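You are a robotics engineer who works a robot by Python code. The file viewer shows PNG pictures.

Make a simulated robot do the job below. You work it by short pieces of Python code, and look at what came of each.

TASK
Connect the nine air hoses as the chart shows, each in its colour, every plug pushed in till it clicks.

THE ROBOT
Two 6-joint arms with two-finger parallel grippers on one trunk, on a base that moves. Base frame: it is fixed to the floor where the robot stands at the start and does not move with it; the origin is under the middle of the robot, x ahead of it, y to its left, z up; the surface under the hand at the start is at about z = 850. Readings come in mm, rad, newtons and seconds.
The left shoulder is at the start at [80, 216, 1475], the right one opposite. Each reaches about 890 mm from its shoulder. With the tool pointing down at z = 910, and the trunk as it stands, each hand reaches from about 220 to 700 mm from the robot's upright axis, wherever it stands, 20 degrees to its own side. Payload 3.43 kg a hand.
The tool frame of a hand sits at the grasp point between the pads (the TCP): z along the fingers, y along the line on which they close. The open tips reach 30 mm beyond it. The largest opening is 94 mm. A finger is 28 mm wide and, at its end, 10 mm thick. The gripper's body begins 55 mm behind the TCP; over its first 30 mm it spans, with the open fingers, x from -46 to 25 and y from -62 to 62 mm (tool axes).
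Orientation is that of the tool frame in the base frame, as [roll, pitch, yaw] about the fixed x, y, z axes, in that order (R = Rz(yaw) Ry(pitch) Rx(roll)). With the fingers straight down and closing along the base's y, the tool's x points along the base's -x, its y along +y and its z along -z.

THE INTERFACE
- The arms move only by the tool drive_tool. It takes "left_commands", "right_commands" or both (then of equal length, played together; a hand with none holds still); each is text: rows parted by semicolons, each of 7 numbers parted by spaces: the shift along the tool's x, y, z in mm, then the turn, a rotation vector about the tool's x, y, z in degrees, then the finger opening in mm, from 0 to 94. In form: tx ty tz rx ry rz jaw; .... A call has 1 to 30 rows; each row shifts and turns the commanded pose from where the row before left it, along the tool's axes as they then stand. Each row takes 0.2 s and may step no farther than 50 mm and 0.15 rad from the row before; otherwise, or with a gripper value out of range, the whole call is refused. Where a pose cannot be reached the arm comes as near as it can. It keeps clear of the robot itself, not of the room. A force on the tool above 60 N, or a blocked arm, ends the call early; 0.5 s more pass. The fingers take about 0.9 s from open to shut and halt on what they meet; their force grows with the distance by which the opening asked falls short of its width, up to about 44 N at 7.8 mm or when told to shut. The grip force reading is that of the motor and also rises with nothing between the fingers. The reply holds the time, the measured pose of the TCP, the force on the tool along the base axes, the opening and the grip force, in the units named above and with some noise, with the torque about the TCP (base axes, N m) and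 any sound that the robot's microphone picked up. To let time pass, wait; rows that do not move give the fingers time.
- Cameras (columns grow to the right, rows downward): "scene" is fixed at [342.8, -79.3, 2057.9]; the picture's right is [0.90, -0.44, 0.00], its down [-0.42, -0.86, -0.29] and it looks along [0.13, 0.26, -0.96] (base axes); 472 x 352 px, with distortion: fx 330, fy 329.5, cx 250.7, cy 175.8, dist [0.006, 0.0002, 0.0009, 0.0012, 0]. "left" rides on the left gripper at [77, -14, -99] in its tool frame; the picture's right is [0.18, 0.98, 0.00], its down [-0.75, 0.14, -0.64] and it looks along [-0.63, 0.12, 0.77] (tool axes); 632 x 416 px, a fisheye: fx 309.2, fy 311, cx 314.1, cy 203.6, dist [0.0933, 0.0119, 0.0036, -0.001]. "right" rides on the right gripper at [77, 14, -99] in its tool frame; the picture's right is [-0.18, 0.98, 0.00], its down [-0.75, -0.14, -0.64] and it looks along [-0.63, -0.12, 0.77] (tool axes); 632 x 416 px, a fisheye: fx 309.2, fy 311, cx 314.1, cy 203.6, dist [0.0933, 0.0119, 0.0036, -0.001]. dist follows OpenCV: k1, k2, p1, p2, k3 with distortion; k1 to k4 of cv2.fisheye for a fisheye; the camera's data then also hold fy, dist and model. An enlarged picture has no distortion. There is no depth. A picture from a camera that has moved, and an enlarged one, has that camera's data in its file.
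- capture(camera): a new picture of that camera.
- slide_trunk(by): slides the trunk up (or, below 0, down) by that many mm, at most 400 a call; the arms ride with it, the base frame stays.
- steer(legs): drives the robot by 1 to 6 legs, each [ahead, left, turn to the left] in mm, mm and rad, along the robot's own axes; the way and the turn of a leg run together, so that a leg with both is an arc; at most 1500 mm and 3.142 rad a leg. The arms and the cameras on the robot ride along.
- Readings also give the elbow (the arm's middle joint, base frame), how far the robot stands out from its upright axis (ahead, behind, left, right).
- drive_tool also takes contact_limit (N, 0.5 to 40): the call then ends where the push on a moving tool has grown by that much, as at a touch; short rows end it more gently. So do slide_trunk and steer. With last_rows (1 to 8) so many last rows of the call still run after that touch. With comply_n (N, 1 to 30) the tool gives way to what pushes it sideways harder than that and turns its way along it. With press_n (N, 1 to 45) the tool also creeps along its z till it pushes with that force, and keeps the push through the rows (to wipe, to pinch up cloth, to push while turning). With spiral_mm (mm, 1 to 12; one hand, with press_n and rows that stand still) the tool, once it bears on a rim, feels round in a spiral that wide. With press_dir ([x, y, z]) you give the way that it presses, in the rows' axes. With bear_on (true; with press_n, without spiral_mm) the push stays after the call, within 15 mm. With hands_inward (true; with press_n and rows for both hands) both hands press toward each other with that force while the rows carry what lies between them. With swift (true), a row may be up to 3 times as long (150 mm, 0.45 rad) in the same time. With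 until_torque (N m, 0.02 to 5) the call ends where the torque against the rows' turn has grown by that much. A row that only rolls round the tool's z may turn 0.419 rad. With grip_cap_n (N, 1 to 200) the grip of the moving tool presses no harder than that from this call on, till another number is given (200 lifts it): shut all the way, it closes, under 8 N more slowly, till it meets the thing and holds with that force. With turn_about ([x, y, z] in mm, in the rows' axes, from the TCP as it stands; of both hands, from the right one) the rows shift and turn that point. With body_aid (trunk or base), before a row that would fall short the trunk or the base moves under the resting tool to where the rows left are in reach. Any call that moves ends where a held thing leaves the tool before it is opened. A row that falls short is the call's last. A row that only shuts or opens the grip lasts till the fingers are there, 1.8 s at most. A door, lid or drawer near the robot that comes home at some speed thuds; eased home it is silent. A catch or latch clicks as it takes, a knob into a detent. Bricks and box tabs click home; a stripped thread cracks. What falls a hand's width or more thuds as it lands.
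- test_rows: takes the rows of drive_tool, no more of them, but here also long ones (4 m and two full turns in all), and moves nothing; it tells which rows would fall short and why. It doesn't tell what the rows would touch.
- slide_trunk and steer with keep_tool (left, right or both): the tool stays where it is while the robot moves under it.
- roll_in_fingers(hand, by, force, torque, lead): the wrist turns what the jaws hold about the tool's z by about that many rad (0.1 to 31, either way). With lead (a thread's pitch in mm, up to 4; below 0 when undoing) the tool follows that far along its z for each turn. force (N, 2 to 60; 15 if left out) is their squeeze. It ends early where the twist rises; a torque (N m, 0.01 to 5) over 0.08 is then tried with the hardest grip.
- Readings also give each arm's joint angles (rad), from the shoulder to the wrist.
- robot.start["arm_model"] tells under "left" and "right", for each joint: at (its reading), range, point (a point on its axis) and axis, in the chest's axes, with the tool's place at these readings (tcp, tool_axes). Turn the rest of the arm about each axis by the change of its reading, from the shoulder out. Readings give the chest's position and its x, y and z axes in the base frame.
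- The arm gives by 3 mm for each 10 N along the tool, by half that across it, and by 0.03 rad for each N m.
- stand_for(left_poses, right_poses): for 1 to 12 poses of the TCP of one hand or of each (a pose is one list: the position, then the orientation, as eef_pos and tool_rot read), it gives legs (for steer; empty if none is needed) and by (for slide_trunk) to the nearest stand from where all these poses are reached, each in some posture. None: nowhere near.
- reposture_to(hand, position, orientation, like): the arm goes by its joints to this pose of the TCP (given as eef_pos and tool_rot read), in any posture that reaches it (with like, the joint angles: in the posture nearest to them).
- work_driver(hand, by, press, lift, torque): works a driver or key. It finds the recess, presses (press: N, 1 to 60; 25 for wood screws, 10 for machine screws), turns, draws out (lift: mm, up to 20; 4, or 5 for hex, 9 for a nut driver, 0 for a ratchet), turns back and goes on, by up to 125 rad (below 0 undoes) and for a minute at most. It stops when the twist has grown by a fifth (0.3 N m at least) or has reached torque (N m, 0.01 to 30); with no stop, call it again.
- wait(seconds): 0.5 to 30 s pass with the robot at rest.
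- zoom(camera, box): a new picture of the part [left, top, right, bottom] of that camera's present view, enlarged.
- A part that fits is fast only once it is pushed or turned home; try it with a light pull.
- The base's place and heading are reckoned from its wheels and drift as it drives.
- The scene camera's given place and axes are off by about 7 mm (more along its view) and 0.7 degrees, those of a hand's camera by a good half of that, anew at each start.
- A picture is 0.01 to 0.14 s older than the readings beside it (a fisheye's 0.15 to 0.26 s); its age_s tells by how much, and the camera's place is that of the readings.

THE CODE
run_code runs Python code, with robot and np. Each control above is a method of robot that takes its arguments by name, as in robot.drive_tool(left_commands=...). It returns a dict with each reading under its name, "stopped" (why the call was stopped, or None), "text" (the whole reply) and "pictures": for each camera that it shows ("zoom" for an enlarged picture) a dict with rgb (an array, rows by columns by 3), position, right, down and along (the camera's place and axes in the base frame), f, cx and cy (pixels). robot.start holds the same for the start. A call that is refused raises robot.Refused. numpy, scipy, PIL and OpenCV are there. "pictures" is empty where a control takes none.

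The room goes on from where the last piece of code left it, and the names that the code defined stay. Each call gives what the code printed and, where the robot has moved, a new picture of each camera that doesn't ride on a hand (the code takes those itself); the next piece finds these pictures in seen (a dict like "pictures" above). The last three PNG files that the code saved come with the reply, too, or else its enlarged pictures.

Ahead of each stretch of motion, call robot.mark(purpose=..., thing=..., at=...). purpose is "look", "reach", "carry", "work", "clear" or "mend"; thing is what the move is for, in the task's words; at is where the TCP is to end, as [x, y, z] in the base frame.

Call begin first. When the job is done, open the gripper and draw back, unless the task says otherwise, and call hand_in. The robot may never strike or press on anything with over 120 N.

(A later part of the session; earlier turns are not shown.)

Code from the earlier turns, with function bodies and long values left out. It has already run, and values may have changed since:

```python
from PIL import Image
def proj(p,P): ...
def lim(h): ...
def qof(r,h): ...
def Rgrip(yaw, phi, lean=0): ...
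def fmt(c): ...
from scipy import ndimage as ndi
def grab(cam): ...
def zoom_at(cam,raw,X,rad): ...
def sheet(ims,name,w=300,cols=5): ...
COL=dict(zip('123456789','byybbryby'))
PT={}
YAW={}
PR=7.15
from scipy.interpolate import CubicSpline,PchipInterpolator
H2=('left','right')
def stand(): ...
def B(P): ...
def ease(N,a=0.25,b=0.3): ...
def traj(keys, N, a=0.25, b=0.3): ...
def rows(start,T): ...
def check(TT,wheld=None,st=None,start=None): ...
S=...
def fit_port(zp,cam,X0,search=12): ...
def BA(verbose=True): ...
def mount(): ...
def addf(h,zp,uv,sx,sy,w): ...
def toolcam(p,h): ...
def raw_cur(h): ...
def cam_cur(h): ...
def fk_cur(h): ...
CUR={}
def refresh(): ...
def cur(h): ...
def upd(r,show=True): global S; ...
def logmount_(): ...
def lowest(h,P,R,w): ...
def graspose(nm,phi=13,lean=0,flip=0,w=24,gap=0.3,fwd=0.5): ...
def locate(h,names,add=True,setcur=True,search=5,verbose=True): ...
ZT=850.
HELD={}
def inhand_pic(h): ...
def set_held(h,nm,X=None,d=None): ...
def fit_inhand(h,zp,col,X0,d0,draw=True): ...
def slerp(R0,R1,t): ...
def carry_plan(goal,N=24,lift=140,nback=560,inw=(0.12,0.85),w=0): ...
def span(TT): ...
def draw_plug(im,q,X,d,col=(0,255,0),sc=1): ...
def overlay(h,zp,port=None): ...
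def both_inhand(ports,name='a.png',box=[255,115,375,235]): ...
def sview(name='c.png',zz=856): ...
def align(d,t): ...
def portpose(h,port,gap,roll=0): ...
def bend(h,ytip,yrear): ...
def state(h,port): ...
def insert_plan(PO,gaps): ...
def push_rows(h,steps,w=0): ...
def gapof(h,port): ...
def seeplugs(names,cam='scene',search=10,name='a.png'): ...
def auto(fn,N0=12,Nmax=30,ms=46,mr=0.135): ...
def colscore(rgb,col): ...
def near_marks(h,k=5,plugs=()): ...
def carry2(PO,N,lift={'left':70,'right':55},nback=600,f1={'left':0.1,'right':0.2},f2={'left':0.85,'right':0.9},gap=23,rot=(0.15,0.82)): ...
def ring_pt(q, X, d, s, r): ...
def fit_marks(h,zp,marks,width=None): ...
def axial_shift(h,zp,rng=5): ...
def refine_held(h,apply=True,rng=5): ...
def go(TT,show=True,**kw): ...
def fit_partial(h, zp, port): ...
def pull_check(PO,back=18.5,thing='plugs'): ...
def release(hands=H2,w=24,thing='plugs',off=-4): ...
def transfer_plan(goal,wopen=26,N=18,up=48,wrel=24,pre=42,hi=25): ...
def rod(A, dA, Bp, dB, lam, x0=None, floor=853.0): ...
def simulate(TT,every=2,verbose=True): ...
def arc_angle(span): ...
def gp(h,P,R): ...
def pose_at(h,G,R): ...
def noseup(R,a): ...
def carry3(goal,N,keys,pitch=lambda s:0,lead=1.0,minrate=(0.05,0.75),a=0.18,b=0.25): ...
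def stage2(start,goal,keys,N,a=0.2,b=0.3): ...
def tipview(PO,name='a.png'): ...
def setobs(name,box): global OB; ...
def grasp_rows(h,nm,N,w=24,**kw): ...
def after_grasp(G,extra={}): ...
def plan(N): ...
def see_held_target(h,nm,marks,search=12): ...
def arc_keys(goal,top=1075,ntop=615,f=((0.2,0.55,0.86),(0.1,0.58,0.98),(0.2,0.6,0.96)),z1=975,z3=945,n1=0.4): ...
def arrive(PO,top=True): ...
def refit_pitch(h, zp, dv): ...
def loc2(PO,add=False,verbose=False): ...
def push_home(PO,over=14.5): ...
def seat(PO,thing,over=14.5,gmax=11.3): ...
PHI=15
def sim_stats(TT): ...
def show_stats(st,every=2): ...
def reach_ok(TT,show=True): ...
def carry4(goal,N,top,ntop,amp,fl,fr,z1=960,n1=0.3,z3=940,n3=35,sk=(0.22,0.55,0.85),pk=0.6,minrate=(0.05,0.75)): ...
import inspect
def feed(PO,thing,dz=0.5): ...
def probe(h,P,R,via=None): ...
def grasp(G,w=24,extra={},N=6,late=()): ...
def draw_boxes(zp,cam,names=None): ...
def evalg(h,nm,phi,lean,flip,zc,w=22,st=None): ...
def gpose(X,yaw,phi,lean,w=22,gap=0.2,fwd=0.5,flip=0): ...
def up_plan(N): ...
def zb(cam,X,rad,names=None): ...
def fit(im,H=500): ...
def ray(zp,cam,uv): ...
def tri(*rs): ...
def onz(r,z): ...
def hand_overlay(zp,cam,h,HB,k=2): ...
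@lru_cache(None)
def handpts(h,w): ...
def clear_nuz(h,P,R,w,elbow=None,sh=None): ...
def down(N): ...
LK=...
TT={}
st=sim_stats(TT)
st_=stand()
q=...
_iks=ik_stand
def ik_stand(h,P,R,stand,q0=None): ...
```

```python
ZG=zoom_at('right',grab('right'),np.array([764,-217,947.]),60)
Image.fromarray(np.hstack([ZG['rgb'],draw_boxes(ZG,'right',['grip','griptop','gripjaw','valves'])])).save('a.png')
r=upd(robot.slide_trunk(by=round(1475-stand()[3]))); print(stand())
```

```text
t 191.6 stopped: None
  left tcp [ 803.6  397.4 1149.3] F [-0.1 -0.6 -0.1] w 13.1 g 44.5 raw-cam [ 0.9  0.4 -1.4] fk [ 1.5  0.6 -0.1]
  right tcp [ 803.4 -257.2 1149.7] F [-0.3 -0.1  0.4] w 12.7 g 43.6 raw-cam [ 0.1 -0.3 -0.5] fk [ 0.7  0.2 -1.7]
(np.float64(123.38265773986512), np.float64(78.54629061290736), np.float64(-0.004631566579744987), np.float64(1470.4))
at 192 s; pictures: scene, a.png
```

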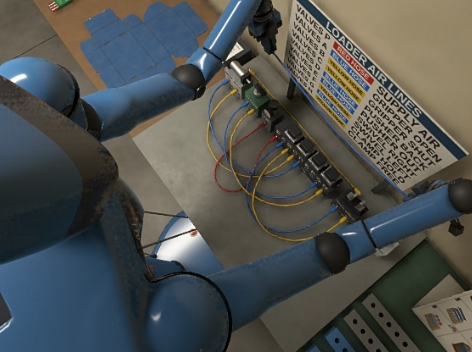

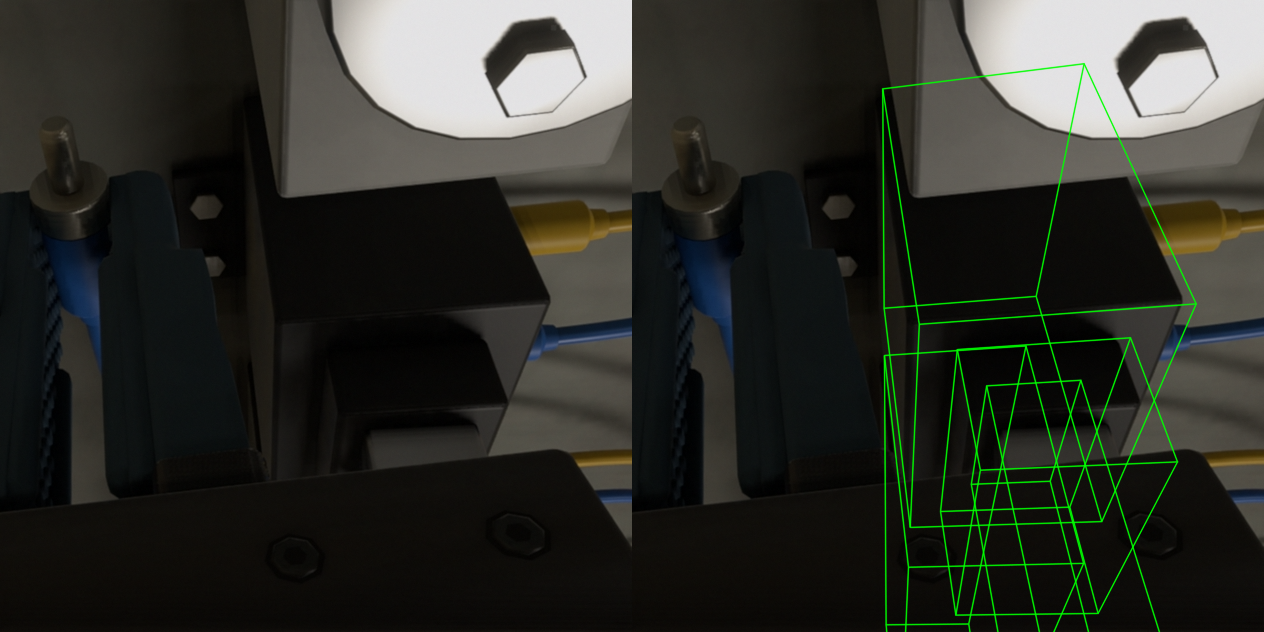

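```python
def plugR(h,yaw,roll):
    # orientation of the hand with its plug level, pin at that yaw, rolled about the pin
    d=HELD[h]['d']; fl=d[0]>0; ph=np.degrees(np.arctan2(-d[2],d[0])) if fl else np.degrees(np.arctan2(d[2],-d[0]))
    return Rgrip(yaw+(180 if fl else 0),ph,roll)
def lay_plan(N,E={'left':(412,298),'right':(440,-347.2)}):
    s=ease(N,0.2,0.3); TT={}; a=np.array(E['left'])-np.array(E['right']); yw=np.degrees(np.arctan2(a[1],a[0])); G={}
    for h in H2:
        G0=gp(h,*cur(h)); G1=np.r_[E[h],ZT+PR+0.2]; ks=[0,0.27,0.62,0.86,1]
        fn=[0,0.31,0.76,0.975,1]; fu=[0,0.3,0.75,0.97,1]; zz=[G0[2],1088,1000,912,G1[2]]
        G[h]=PchipInterpolator(ks,np.c_[G0[0]+np.array(fn)*(G1[0]-G0[0]),G0[1]+np.array(fu)*(G1[1]-G0[1]),zz])(s)
    mid=(G['left']+G['right'])/2; D=G['left']-G['right']; D/=np.linalg.norm(D,axis=1)[:,None]
    L0=np.linalg.norm(gp('left',*cur('left'))-gp('right',*cur('right'))); L=np.interp(s,[0,0.86,1],[L0,L0,np.linalg.norm(a)])
    for h,sg,l0 in (('left',1,6),('right',-1,5)):
        Gh=mid+sg*D*L[:,None]/2; ln=PchipInterpolator([0,0.3,0.55,0.85,1],[l0,14,12,1,0])(s)
        TT[h]=[(*pose_at(h,Gh[i],plugR(h,np.degrees(np.arctan2(sg*D[i][1],sg*D[i][0])),sg*ln[i])),0) for i in range(N)]
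    return TT
TT=auto(lay_plan); print(check(TT),reach_ok(TT)); st=sim_stats(TT); show_stats(st,1); print(TT['left'][-1][0],TT['right'][-1][0])
```

```text
rows 16
left clear 39chart 25chart 54chart ikerr 12.1 margins [1.56 0.76 0.34 2.53 0.   1.19] step 46 0.064 zmin 851.8
right clear 40chart 22chart 48chart ikerr 12.4 margins [1.06 1.12 0.59 2.56 0.   0.59] step 43 0.064 zmin 852.5
hands apart 352
every row is in reach
False True
max pitch 7.9
0 pitch 7.8 yaw 0.9 mid 798 67 1071 low 1071 span 609
1 pitch 7.8 yaw 1.2 mid 777 62 1066 low 1066 span 609
2 pitch 7.7 yaw 1.5 mid 746 55 1058 low 1058 span 609
3 pitch 7.7 yaw 1.8 mid 712 47 1047 low 1047 span 609
4 pitch 7.6 yaw 1.9 mid 677 38 1034 low 1034 span 609
5 pitch 7.7 yaw 1.9 mid 639 29 1018 low 1018 span 609
6 pitch 7.7 yaw 1.8 mid 599 19 1000 low 1000 span 609
7 pitch 7.7 yaw 1.7 mid 561 10 979 low 979 span 609
8 pitch 7.7 yaw 1.5 mid 526 1 957 low 957 span 609
9 pitch 7.8 yaw 1.0 mid 494 -7 932 low 932 span 609
10 pitch 7.9 yaw 0.5 mid 463 -15 904 low 904 span 609
11 pitch 7.9 yaw 0.2 mid 441 -20 875 low 875 span 609
12 pitch 7.5 yaw 0.1 mid 432 -23 853 low 853 span 610
13 pitch 5.5 yaw 0.0 mid 427 -24 853 low 853 span 612
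14 pitch 3.4 yaw 0.0 mid 426 -25 853 low 853 span 613
15 pitch 2.3 yaw 0.0 mid 426 -25 853 low 853 span 614
[411.66062471 305.82017634 884.29559393] [ 440.25513546 -353.07904992  884.43397427]
at 192 s; pictures: scene
```

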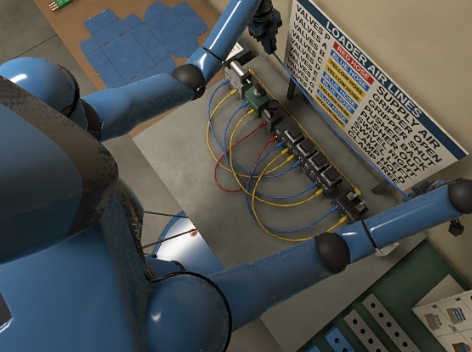

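```python
src=inspect.getsource(lay_plan).replace('[G0[2],1088,1000,912,G1[2]]','[G0[2],1082,982,908,G1[2]]').replace('[l0,14,12,1,0]','[l0,17,16,2,0]')
exec(src)
TT=auto(lay_plan); ok=check(TT) and reach_ok(TT); st=sim_stats(TT); show_stats(st,2)
if ok:
    go(TT)
    ims=[overlay(h,robot.zoom(camera=h,box=[255,115,375,235])['pictures']['zoom']) for h in H2]; Image.fromarray(np.hstack(ims)).save('a.png'); sview()
```

```text
rows 17
left clear 38chart 25chart 53chart ikerr 0.0 margins [1.54 0.76 0.36 2.52 0.03 1.19] step 45 0.076 zmin 851.8
right clear 39chart 22chart 48chart ikerr 0.0 margins [1.06 1.12 0.6  2.54 0.05 0.59] step 43 0.076 zmin 852.5
hands apart 351
every row is in reach
max pitch 7.9
0 pitch 7.8 yaw 0.9 mid 799 67 1071 low 1071 span 609
2 pitch 7.7 yaw 1.7 mid 752 56 1057 low 1057 span 609
4 pitch 7.5 yaw 2.3 mid 688 41 1032 low 1032 span 609
6 pitch 7.5 yaw 2.2 mid 616 23 996 low 996 span 609
8 pitch 7.6 yaw 2.1 mid 544 5 951 low 951 span 609
10 pitch 7.8 yaw 1.3 mid 483 -10 908 low 908 span 609
12 pitch 7.9 yaw 0.3 mid 438 -21 864 low 864 span 609
14 pitch 5.1 yaw 0.0 mid 427 -24 853 low 853 span 612
16 pitch 2.3 yaw 0.0 mid 426 -25 853 low 853 span 614
t 195.9 stopped: None
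  left tcp [411.  306.4 884.6] F [-0.3 -0.5  0.4] w 13.0 g 43.5 raw-cam [1.3 0.  0. ] fk [1.5 1.6 1.3]
  right tcp [ 440.1 -354.2  884.4] F [-0.1 -0.1 -0.1] w 12.7 g 44.4 raw-cam [0.  0.4 0.3] fk [0.1 0.2 1.1]
   err left [-0.6  0.6  0.3] [ 0.34  0.17 -0.01]
   err right [-0.2 -1.1 -0. ] [ 0.15 -0.    0.21]
at 196 s; pictures: scene, a.png, c.png
```

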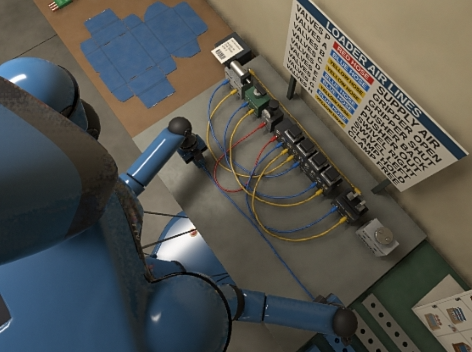

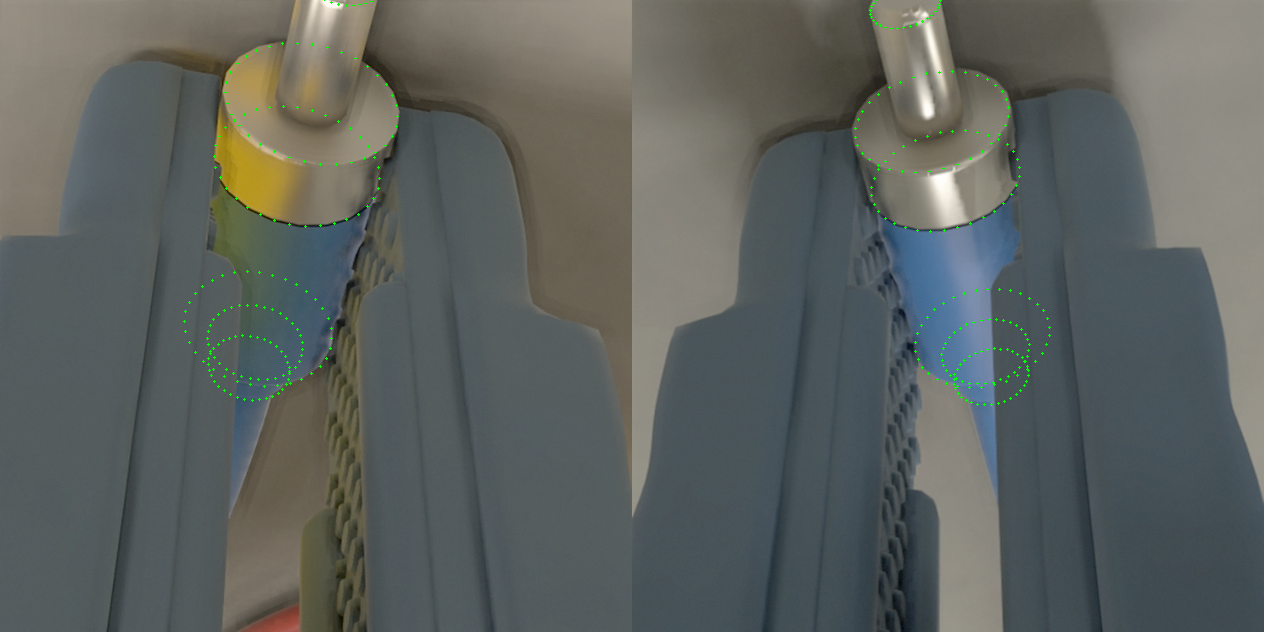

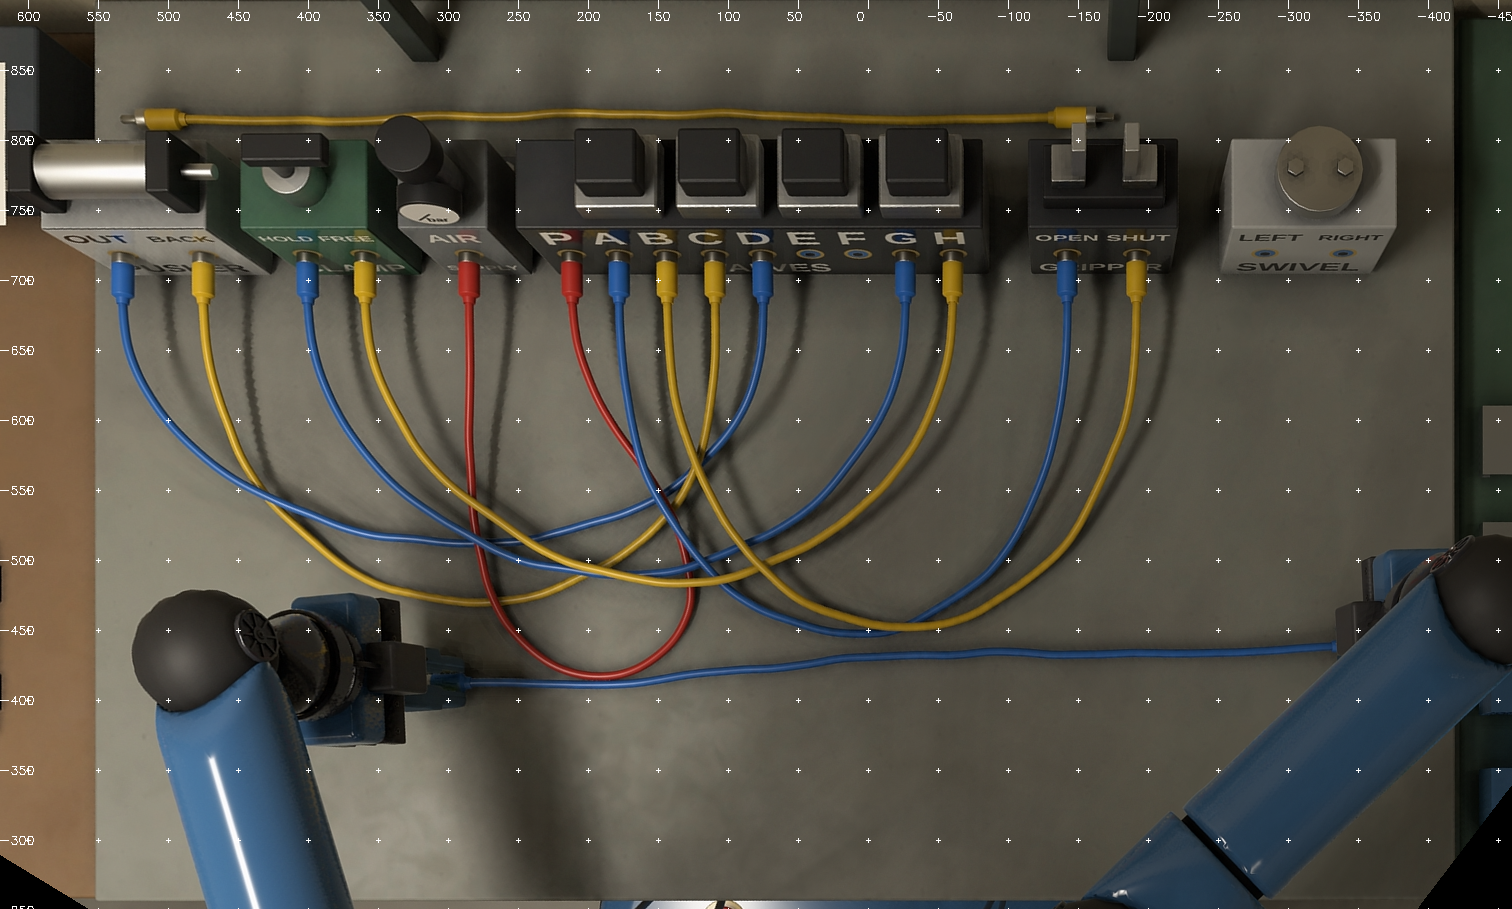

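```python
for h,nm in (('left','1L'),('right','1R')):
    P,R=cur(h); X=gp(h,P,R); d=R@HELD[h]['d']; PT[nm]=np.r_[X[:2],ZT+PR]; YAW[nm]=np.arctan2(d[1],d[0]); print(nm,X.round(1),np.degrees(YAW[nm]).round(1))
release(thing='blue hose, laid down for a new grip',off=0)
def flip_plan(N):
    s=ease(N,0.1,0.12); TT={}
    for h,nm,ph0,sg in (('left','1L',14,1),('right','1R',10,-1)):
        P0,R0=cur(h); P1,R1=graspose(nm,phi=PHI,gap=0.1); P1=P1-40*R1[:,2]; y1=np.degrees(YAW[nm]); T=[]
        fy=PchipInterpolator([0,0.07,0.12,1],[0,0,0.035,1]); fp=PchipInterpolator([0,0.07,0.5,1],[ph0,ph0,0,PHI])
        Pk=PchipInterpolator([0,0.09,0.5,1],[P0,P0-30*R0[:,2],(P0+P1)/2*np.array([1,1,0])+np.array([3,0,P1[2]+4]),P1])
        for x in s: T.append((Pk(x),Rgrip(y1-sg*180*(1-float(fy(x))),float(fp(x))),24+2*x))
        TT[h]=T
    return TT
TT=auto(flip_plan,20,mr=0.146); ok=check(TT) and reach_ok(TT); print(ok)
if ok:
    robot.mark(purpose='reach',thing='plugs of the blue hose, gripped the right way round for the ports',at=B(graspose('1L',phi=PHI)[0]))
    go(TT); ims=[]
    for h,nm in (('left','1L'),('right','1R')):
        mk=near_marks(h,5); print(h,mk)
        ob,im=see_held_target(h,nm,mk); ims+=im
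    sheet(ims,'a.png')
    Image.fromarray(np.hstack([grab(h)['rgb'] for h in H2])).save('b.png')
```

```text
1L [411.3 298.8 857.6] 92.5
1R [ 439.8 -348.2  857.3] -87.3
t 196.7 stopped: None
  left tcp [411.1 306.4 884.2] F [0.4 0.7 0.3] w 23.7 g 0.1 raw-cam [1.3 0.  0.1] fk [1.3 1.4 1.2]
  right tcp [ 440.2 -354.1  884.2] F [-0.1  0.2 -0.9] w 23.7 g 0.2 raw-cam [0.  0.4 0.3] fk [-0.1  0.4  0.6]
  > left_mean force: [-0.03, 0.24, 0.6]
  > right_mean force: [0.27, 0.07, -0.08]
rows 30
left clear 263air 242gauge 260gauge ikerr 0.0 margins [1.54 0.71 0.44 2.61 0.24 1.13] step 12 0.16 zmin 855.6
right clear 236swivel 215disc 234swivel ikerr 0.0 margins [1.05 0.92 0.61 2.65 0.18 0.59] step 12 0.16 zmin 856.1
hands apart 315
False
at 197 s; pictures: scene
```

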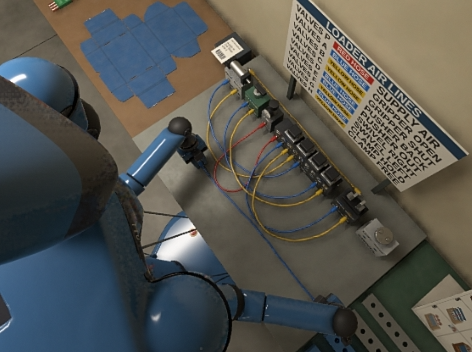

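```python
TT={}
for h,nm,ph0,sg in (('left','1L',14,1),('right','1R',10,-1)):
    P0,R0=cur(h); P1,R1=graspose(nm,phi=PHI,gap=0.1); P1=P1-38*R1[:,2]; y1=np.degrees(YAW[nm]); y0=y1-sg*180
    Pm=np.r_[PT[nm][:2],921.]; T=[(P0-9*R0[:,2],R0,24),(P0-24*R0[:,2],Rgrip(y0,ph0*0.75),24)]
    T+=[((T[-1][0]+Pm)/2+np.array([0,0,3]),Rgrip(y0+sg*4,ph0*0.33),24),(Pm,Rgrip(y0+sg*10.5,0),24)]
    st_=np.array([12,17,21,22,22,21,18,14,10.]); st_*=(180-10.5-12)/st_.sum(); y=y0+sg*10.5
    for a in st_: y+=sg*a; T.append((Pm,Rgrip(y,0),25))
    for f,dy in ((0.3,5.5),(0.65,1.5),(0.9,0.2),(1,0)): T.append((Pm+f*(P1-Pm),Rgrip(y1-sg*dy,PHI*f),26))
    TT[h]=T
check(TT); ok=reach_ok(TT); print(rows(cur('left'),TT['left']))
if ok:
    robot.mark(purpose='reach',thing='plugs of the blue hose, gripped the right way round for the ports',at=B(graspose('1L',phi=PHI)[0]))
    go(TT); ims=[]
    for h,nm in (('left','1L'),('right','1R')):
        mk=near_marks(h,5); print(h,mk)
        ob,im=see_held_target(h,nm,mk); ims+=im
    sheet(ims,'a.png')
    Image.fromarray(np.hstack([grab(h)['rgb'] for h in H2])).save('b.png')
```

```text
left clear 267air 242gauge 260gauge ikerr 0.0 margins [1.57 0.74 0.47 2.61 0.25 1.13] step 15 0.385 zmin 860.4
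right clear 239swivel 214disc 235disc ikerr 0.0 margins [1.06 0.93 0.63 2.65 0.22 0.59] step 15 0.385 zmin 861.1
hands apart 317
every row is in reach
-0.000 0.000 -9.000 0.000 0.000 0.000 24.0; 0.000 -0.000 -15.000 -0.152 3.239 0.018 24.0; -8.322 -0.117 -8.358 -0.526 5.878 -3.967 24.0; -6.914 -0.581 -3.188 -0.262 4.615 -6.496 24.0; 0.000 0.000 0.000 0.000 0.000 -12.038 25.0; 0.000 0.000 0.000 0.000 0.000 -17.054 25.0; 0.000 0.000 0.000 0.000 0.000 -21.067 25.0; 0.000 0.000 0.000 0.000 0.000 -22.070 25.0; 0.000 0.000 0.000 0.000 0.000 -22.070 25.0; 0.000 0.000 0.000 0.000 0.000 -21.067 25.0; 0.000 0.000 0.000 0.000 0.000 -18.057 25.0; 0.000 0.000 0.000 0.000 0.000 -14.045 25.0; 0.000 0.000 0.000 0.000 0.000 -10.032 25.0; 4.748 -1.009 0.478 -0.255 -4.495 -6.497 26.0; 5.664 -0.543 0.114 -0.496 -5.248 -3.971 26.0; 4.053 -0.106 -0.292 -0.262 -3.750 -1.274 26.0; 1.611 -0.006 -0.223 -0.049 -1.500 -0.194 26.0
t 200.6 stopped: None
  left tcp [412.5 284.  919.7] F [-0.2  0.5 -0.8] w 25.9 g 0.1 raw-cam [-0.2 -0.4  0.1] fk [ 0.6 -0.   1.4]
  right tcp [ 439.  -332.5  919.1] F [ 1.3  0.  -1. ] w 25.3 g 0.0 raw-cam [0.2 0.2 0.4] fk [ 1.1 -0.3  2.2]
   err left [0.6 1.4 0.3] [ 0.14 -0.16  0.26]
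   err right [-0.1 -0.5 -0.3] [-0.06 -0.16  0.11]
left []
left 1L [411.  298.8 857.2] d [-0.2 -0.   0. ] yaw 90.4 e 0.19 
1L [410.9 298.6 857.2] 90.4
right []
right 1R [ 439.2 -346.4  857.2] d [-0.6  1.8  0. ] yaw -87.5 e 0.1 
1R [ 439.2 -346.5  857.2] -87.5
at 201 s; pictures: scene, a.png, b.png
```

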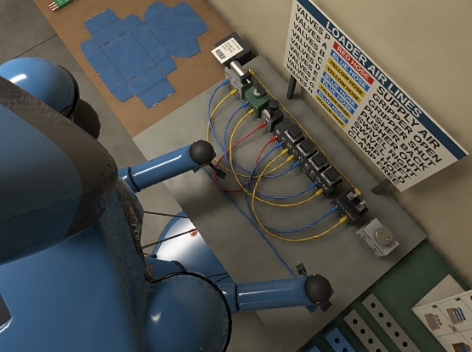

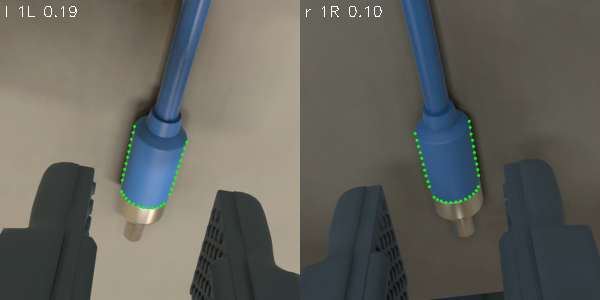

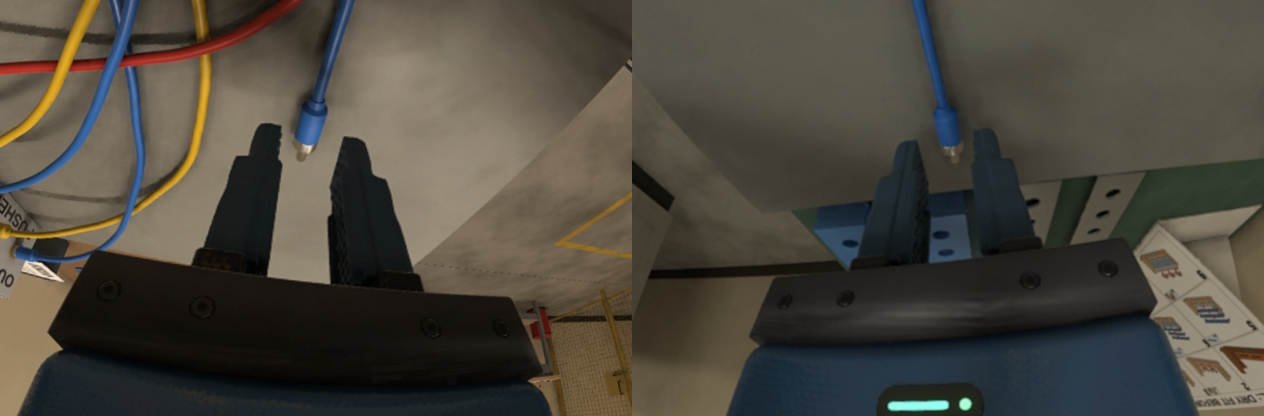

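```python
grasp({'left':('1L',{'phi':PHI,'gap':0.0}),'right':('1R',{'phi':PHI,'gap':0.0})},N=5)
for h in H2: print(h,HELD[h]['X'].round(1),np.degrees(np.arctan2(HELD[h]['d'][2],-HELD[h]['d'][0])).round(1))
PO={'left':'E','right':'RIGHT'}
goal={h:portpose(h,PO[h],23) for h in H2}
print(gp('left',*goal['left']),gp('right',*goal['right']))
```

```text
left clear 270air 246gauge 259gauge ikerr 0.0 margins [1.59 0.77 0.54 2.61 0.28 1.14] step 10 0.017 zmin 850.0
right clear 243swivel 219swivel 234disc ikerr 0.0 margins [1.31 0.93 0.66 2.65 0.47 2.03] step 9 0.002 zmin 850.0
hands apart 318
every row is in reach
t 202.6 stopped: None
  left tcp [410.8 290.7 882.4] F [-0.1  0.1 -0.3] w 12.7 g 44.3 raw-cam [-1.   0.2 -0.5] fk [-0.4  0.5  1.3]
  right tcp [ 438.8 -339.   884.1] F [-0.4  0.6  0.1] w 12.8 g 43.9 raw-cam [ 1.1 -0.4  0.2] fk [ 0.3 -0.1 -0.5]
  > left_mean force: [-0.04, -0.01, -0.1]
  > right_mean force: [0.15, -0.06, 0.02]
   err left [-0.2 -1.6 -0.2] [ 0.14 -0.01 -0.36]
   err right [-0.1  1.2  1.5] [ 0.34  0.18 -0.18]
left [] [410.8 290.7 882.4] low 849.8
left holds 1L [-1.1   0.   26.42] phi 15.1
left axial shift -0.90 (contrast 0.99)
right [] [ 438.8 -339.   884.1] low 851.5
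right holds 1R [-0.44  0.   28.01] phi 14.7
right axial shift 2.15 (contrast 0.82)
left [-0.2  0.  26.2] 15.1
right [-2.5  0.  28.6] 14.7
[664.7280064   35.53226944 895.30436206] [ 665.19059344 -332.89060842  895.30436206]
at 203 s; pictures: scene, a.png
```

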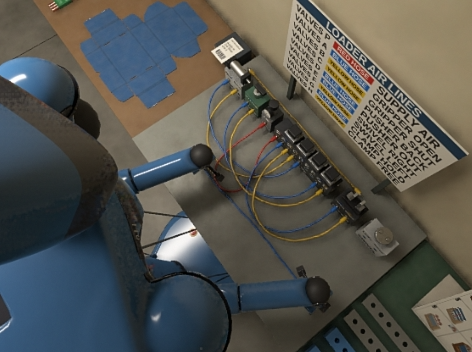

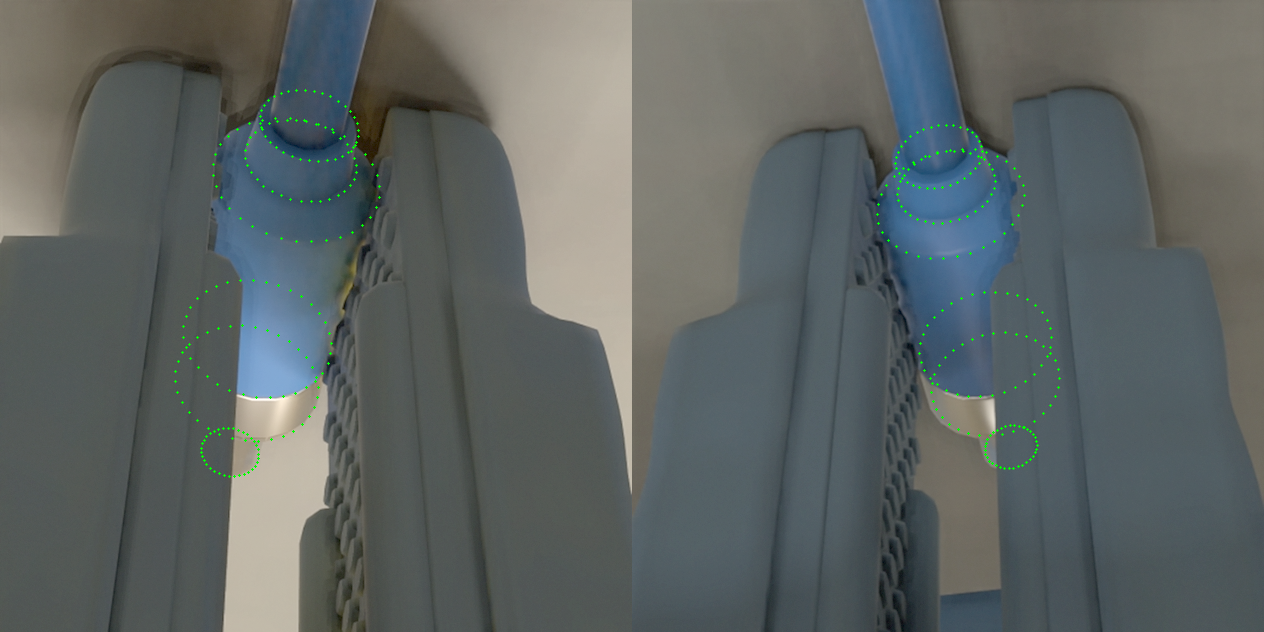

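```python
print('.')
def tube_width(h,ts=(-20,-22,-24,-26,-28),n=4):
    X,d=HELD[h]['X'],HELD[h]['d']; q0=toolcam(grab(h),h); uv=proj(q0,X-22*d); b=[int(uv[0]-24),int(uv[1]-20),int(uv[0]+24),int(uv[1]+20)]
    zs=[robot.zoom(camera=h,box=b)['pictures']['zoom'] for _ in range(n)]; zp=zs[0]; q=toolcam(zp,h); I=np.mean([z['rgb'].astype(float) for z in zs],0); out=[]
    ch=I[...,2]-I[...,0] if COL[HELD[h]['name'][0]]=='blue' or HELD[h]['name'][0]=='1' else I[...,0]-I[...,2]
    for t in ts:
        C=X+t*d; v=C-q['position']; s=np.cross(d,v); s/=np.linalg.norm(s); y=np.arange(-6,6,0.02); uv=proj(q,C+y[:,None]*s)
        p=np.array([ndi.map_coordinates(I[...,k],[uv[:,1],uv[:,0]],order=1) for k in range(3)]); g=np.linalg.norm(ndi.gaussian_filter1d(p,5,axis=1,order=1),axis=0)
        a=y[(y<-1.5)][g[y<-1.5].argmax()]; b_=y[(y>1.5)][g[y>1.5].argmax()]; out.append((round(b_-a,2),round((a+b_)/2,2)))
    return out,zp
ims=[]
for h in H2:
    o,zp=tube_width(h); print(h,[(float(a),float(b)) for a,b in o]); ims.append(overlay(h,zp))
Image.fromarray(np.hstack(ims)).save('a.png')
```

```text
.
left [(5.96, -0.34), (5.96, -0.36), (5.96, -0.38), (5.94, -0.39), (5.92, -0.42)]
right [(6.02, -0.05), (6.04, -0.02), (6.06, -0.01), (6.06, 0.01), (6.06, 0.01)]
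at 203 s; pictures: a.png
```

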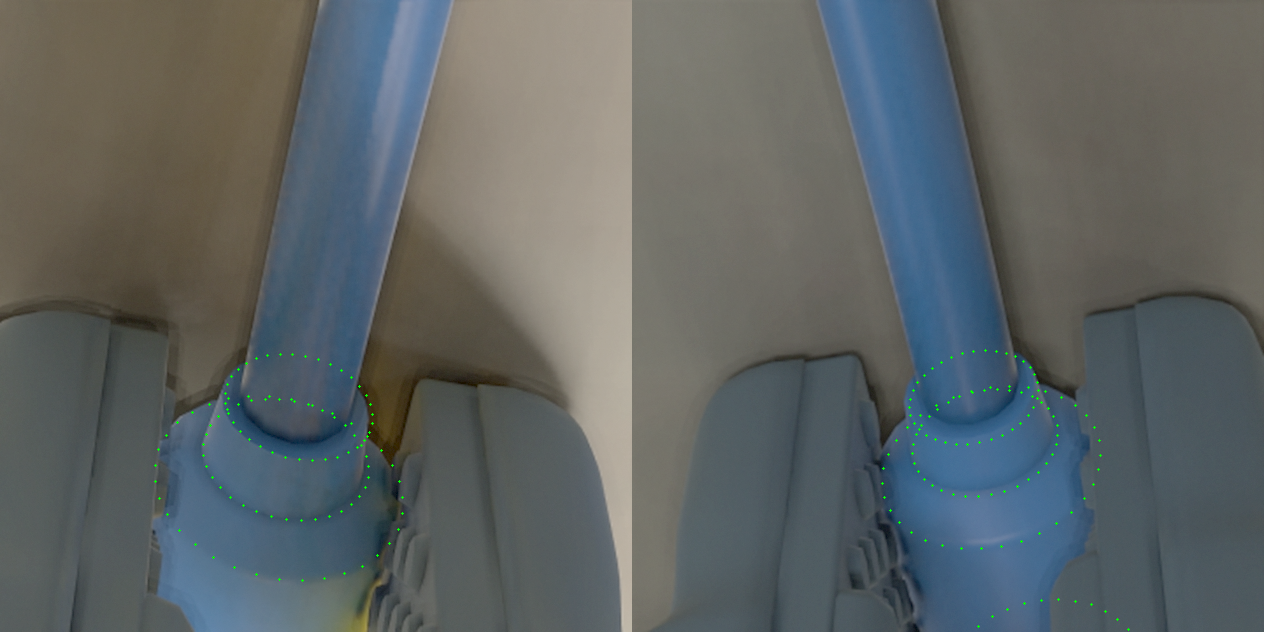

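```python
q=toolcam(grab('right'),'right'); v=HELD['right']['X']-q['position']; HELD['right']['X']=HELD['right']['X']-v/np.linalg.norm(v)*2.0; HELD['right']['X'][1]=0; refine_held('right'); print(HELD['right'])
P,R=cur('right'); CUR['right']=(P-np.array([0,0,1.2]),R)
goal={h:portpose(h,PO[h],23) for h in H2}
best=[]
for top,nt,amp,f,n1,z1,n3 in ((1030,560,24,(0.1,0.52,0.98),{'left':0.5,'right':0.35},962,28),(1025,565,24,(0.1,0.5,0.97),{'left':0.45,'right':0.3},960,28),(1035,565,25,(0.11,0.56,1.0),{'left':0.45,'right':0.3},965,28)):
    TT=auto(lambda N:carry4(goal,N,top,nt,amp,f,f,z1=z1,n1=n1,z3=938,n3=n3),16)
    st=sim_stats(TT); ok=check(TT) and reach_ok(TT); print(top,nt,amp,f,ok,'pitch',st[:,0].round(1).tolist(),[(int(a),int(b)) for a,b in st[:,[2,4]]]); best.append((TT,ok))
```

```text
right axial shift -0.30 (contrast 0.85)
{'name': '1R', 'X': array([-1.15595483,  0.        , 26.80523788]), 'd': array([-0.96748673,  0.        ,  0.25292179])}
rows 20
left clear 27valves 30sol 61sol2 ikerr 0.0 margins [1.16 0.77 0.4  2.26 0.18 1.26] step 38 0.133 zmin 858.8
right clear 27swivel 26disc 62disc ikerr 0.0 margins [1.27 0.91 0.34 2.57 0.42 2.12] step 30 0.13 zmin 859.3
hands apart 239
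every row is in reach
1030 560 24 (0.1, 0.52, 0.98) True pitch [4.1, 6.7, 8.0, 7.9, 7.4, 7.3, 7.6, 8.3, 8.9, 9.5, 10.1, 11.2, 10.2, 9.0, 8.2, 7.8, 8.1, 8.1, 7.5, 7.3] [(411, 852), (425, 852), (435, 863), (442, 878), (449, 887), (454, 891), (458, 894), (462, 894), (467, 892), (473, 887), (481, 878), (489, 858), (471, 852), (452, 852), (441, 852), (440, 852), (443, 852), (446, 852), (448, 852), (449, 852)]
rows 19
left clear 27valves 30sol 61sol2 ikerr 0.0 margins [1.18 0.77 0.41 2.26 0.18 1.27] step 39 0.135 zmin 859.5
right clear 27swivel 26disc 62disc ikerr 0.0 margins [1.28 0.91 0.35 2.59 0.43 2.13] step 31 0.133 zmin 860.1
hands apart 241
every row is in reach
1025 565 24 (0.1, 0.5, 0.97) True pitch [4.2, 6.9, 8.0, 7.8, 7.3, 7.2, 7.7, 8.3, 8.9, 9.6, 10.5, 10.4, 9.1, 8.4, 7.9, 8.1, 8.1, 7.5, 7.3] [(410, 852), (423, 852), (432, 864), (438, 878), (446, 886), (453, 890), (459, 892), (466, 891), (475, 888), (484, 881), (492, 865), (483, 852), (459, 852), (445, 852), (440, 852), (443, 852), (446, 852), (448, 852), (449, 852)]
rows 21
left clear 27valves 30sol 61sol2 ikerr 0.0 margins [1.14 0.76 0.39 2.25 0.18 1.26] step 36 0.133 zmin 858.2
right clear 27swivel 26disc 62disc ikerr 0.0 margins [1.26 0.9  0.33 2.56 0.42 2.12] step 29 0.131 zmin 858.8
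hands apart 232
every row is in reach
1035 565 25 (0.11, 0.56, 1.0) True pitch [4.0, 6.6, 8.1, 8.0, 7.7, 7.4, 7.7, 8.3, 8.9, 9.4, 10.0, 10.7, 11.2, 9.6, 8.5, 7.9, 7.7, 8.0, 8.0, 7.5, 7.3] [(409, 852), (421, 852), (429, 861), (434, 876), (440, 886), (446, 891), (451, 893), (457, 894), (463, 894), (471, 890), (480, 884), (488, 870), (488, 852), (463, 852), (445, 852), (437, 852), (438, 852), (442, 852), (446, 852), (448, 852), (449, 852)]
at 203 s; pictures: scene, 2304_zoom.png
```

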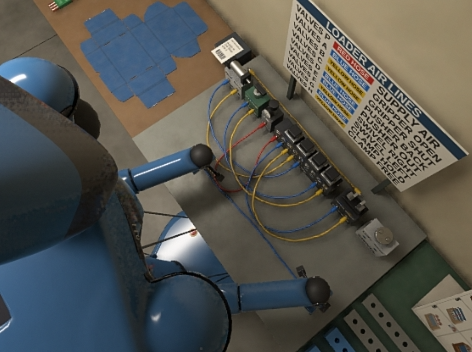

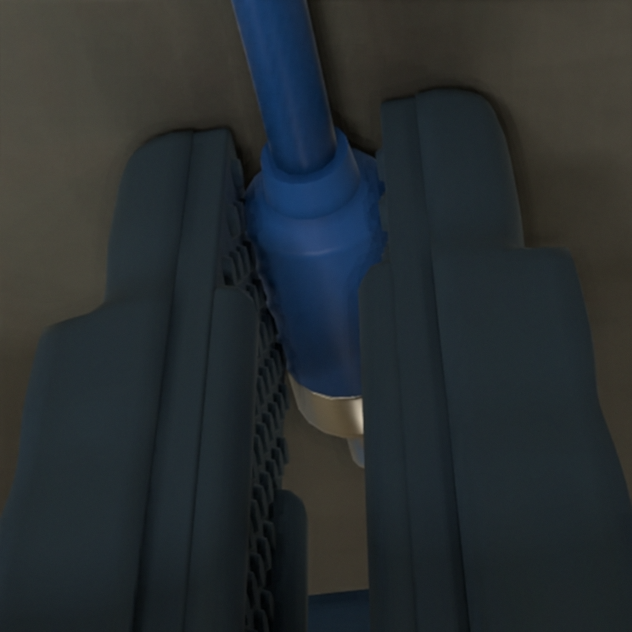

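```python
TT=best[1][0]
robot.mark(purpose='carry',thing='blue hose to VALVES E and SWIVEL RIGHT',at=B(goal['left'][0]))
go(TT); arrive(PO)
```

```text
t 206.9 stopped: None
  left tcp [658.3  37.8 921.6] F [-0.1  0.  -0.1] w 12.7 g 44.3 raw-cam [0.7 0.1 0.6] fk [ 0.2 -0.1  1.6]
  right tcp [ 657.4 -332.9  921.4] F [-0.4 -0.1 -0.4] w 12.8 g 43.4 raw-cam [ 0.5 -0.6 -0.2] fk [ 0.6 -0.3  0.8]
   err left [0.7 2.2 1.1] [-0.31 -0.08  0.09]
   err right [0.1 0.  0.5] [-0.24 -0.17  0.23]
left axial shift -0.20 (contrast 0.99)
right axial shift 0.10 (contrast 0.99)
left [] own ring (array([-0.54, -0.43]), 21) left E gap 22.5 tip off u 2.7 z 1.6 ang [0.2 0.1]
right ['LEFT'] own ring (array([-0.15, -0.01]), 32) right RIGHT gap 22.9 tip off u 0.6 z 0.3 ang [0.3 0.2]
left px per mm 14.3
right px per mm 14.3
at 207 s; pictures: scene, a.png, b.png, c.png
```

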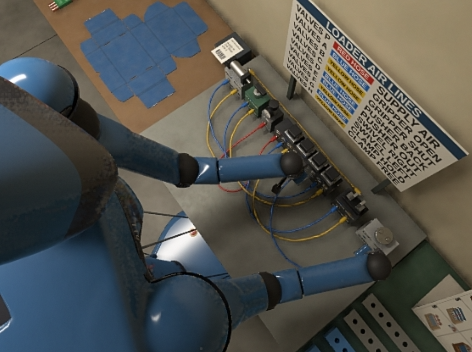

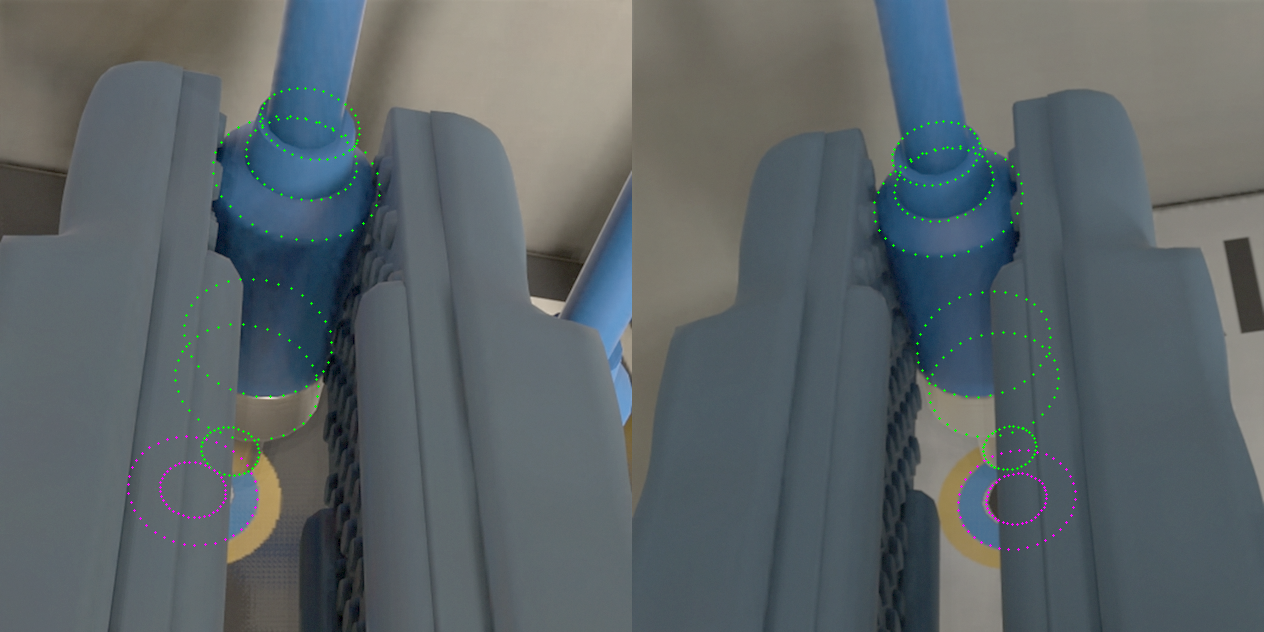

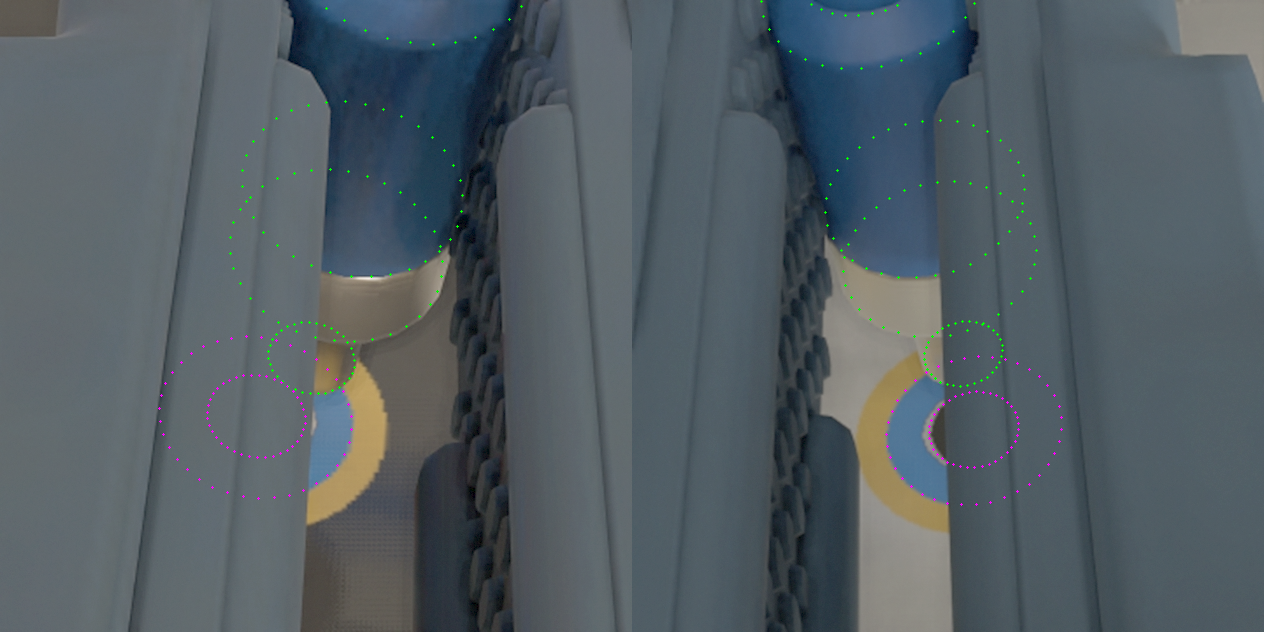

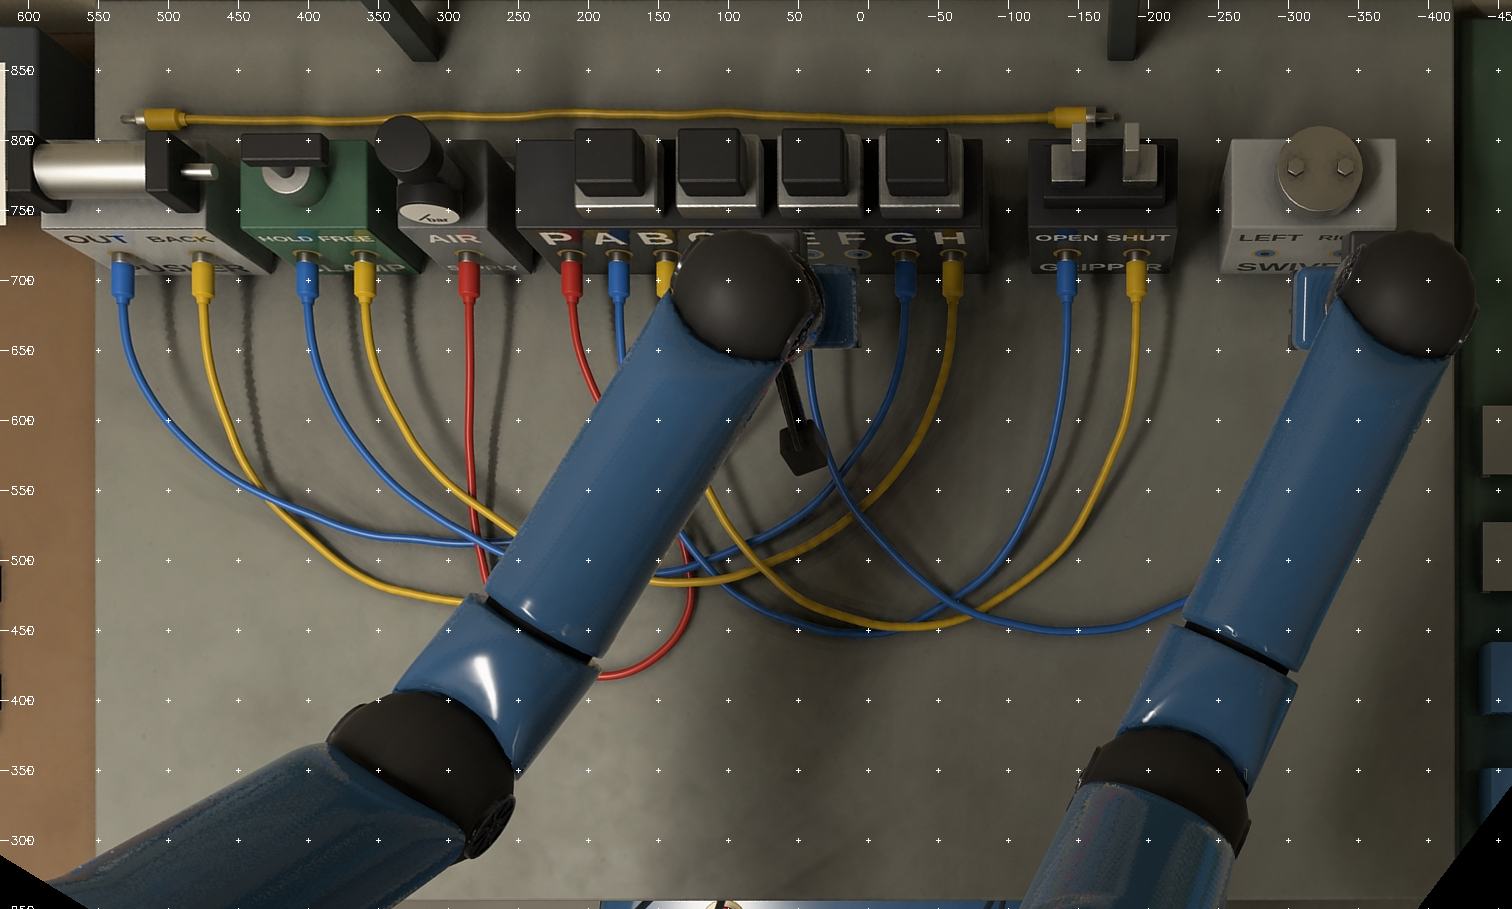

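```python
bend('left',0.1,-0.1); bend('right',-0.35,-0.1)
def feed(PO,thing,off={}):
    robot.mark(purpose='work',thing=thing,at=B(portpose(list(PO)[0],PO[list(PO)[0]],0)[0]))
    TT=insert_plan(PO,[20,17.5,15,13,10,7,4]); TT={h:[(P+np.r_[0,off.get(h,(0,0.4))],R,w) for P,R,w in T] for h,T in TT.items()}; check(TT)
    r=go(TT,contact_limit=5); loc2(PO); both_inhand(PO,'a.png'); return r
r=feed(PO,'push the blue plugs into VALVES E and SWIVEL RIGHT',{'left':(0.6,0.7),'right':(0.1,0.4)})
```

```text
left clear 8valves 13sol2 44sol2 ikerr 0.0 margins [1.31 1.51 1.15 2.72 0.63 2.43] step 3 0.008 zmin 888.6
right clear 8swivel 16swivel 48disc ikerr 0.0 margins [1.42 1.42 1.19 2.75 0.59 2.54] step 3 0.006 zmin 888.8
hands apart 248
t 209.0 stopped: stopped in row 7 (left hand): the force on the tool changed by as much as was asked; the commanded pose now lies on the row's line, as far along as the tool got
  left tcp [673.   35.5 919.7] F [2.9 0.  0. ] w 12.7 g 44.3 raw-cam [0.6 0.8 0.4] fk [ 0.3 -0.2  2.2]
  right tcp [ 673.  -333.8  921.1] F [-1.2  0.6  0.8] w 12.8 g 43.7 raw-cam [-0.3 -0.9 -0.5] fk [0.1 0.6 0.9]
  > stopped in row 7 (left hand): the force on the tool changed by as much as was asked; the commanded pose now lies on the row's line, as far along as the tool got
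   err left [-3.9 -0.7 -1.5] [-0.06  0.14 -0.14]
   err right [-3.2 -1.1 -0.3] [ 0.1   0.66 -0.02]
left [] own ring (array([-0.35, -1.39]), 24) left E gap 7.9 tip off u 0.1 z 0.5 ang [-0.1 -0.1]
right ['LEFT'] own ring (array([-0.08, -0.06]), 23) right RIGHT gap 7.4 tip off u -0.0 z -0.3 ang [ 0.1 -0.7]
at 209 s; pictures: scene, a.png
```

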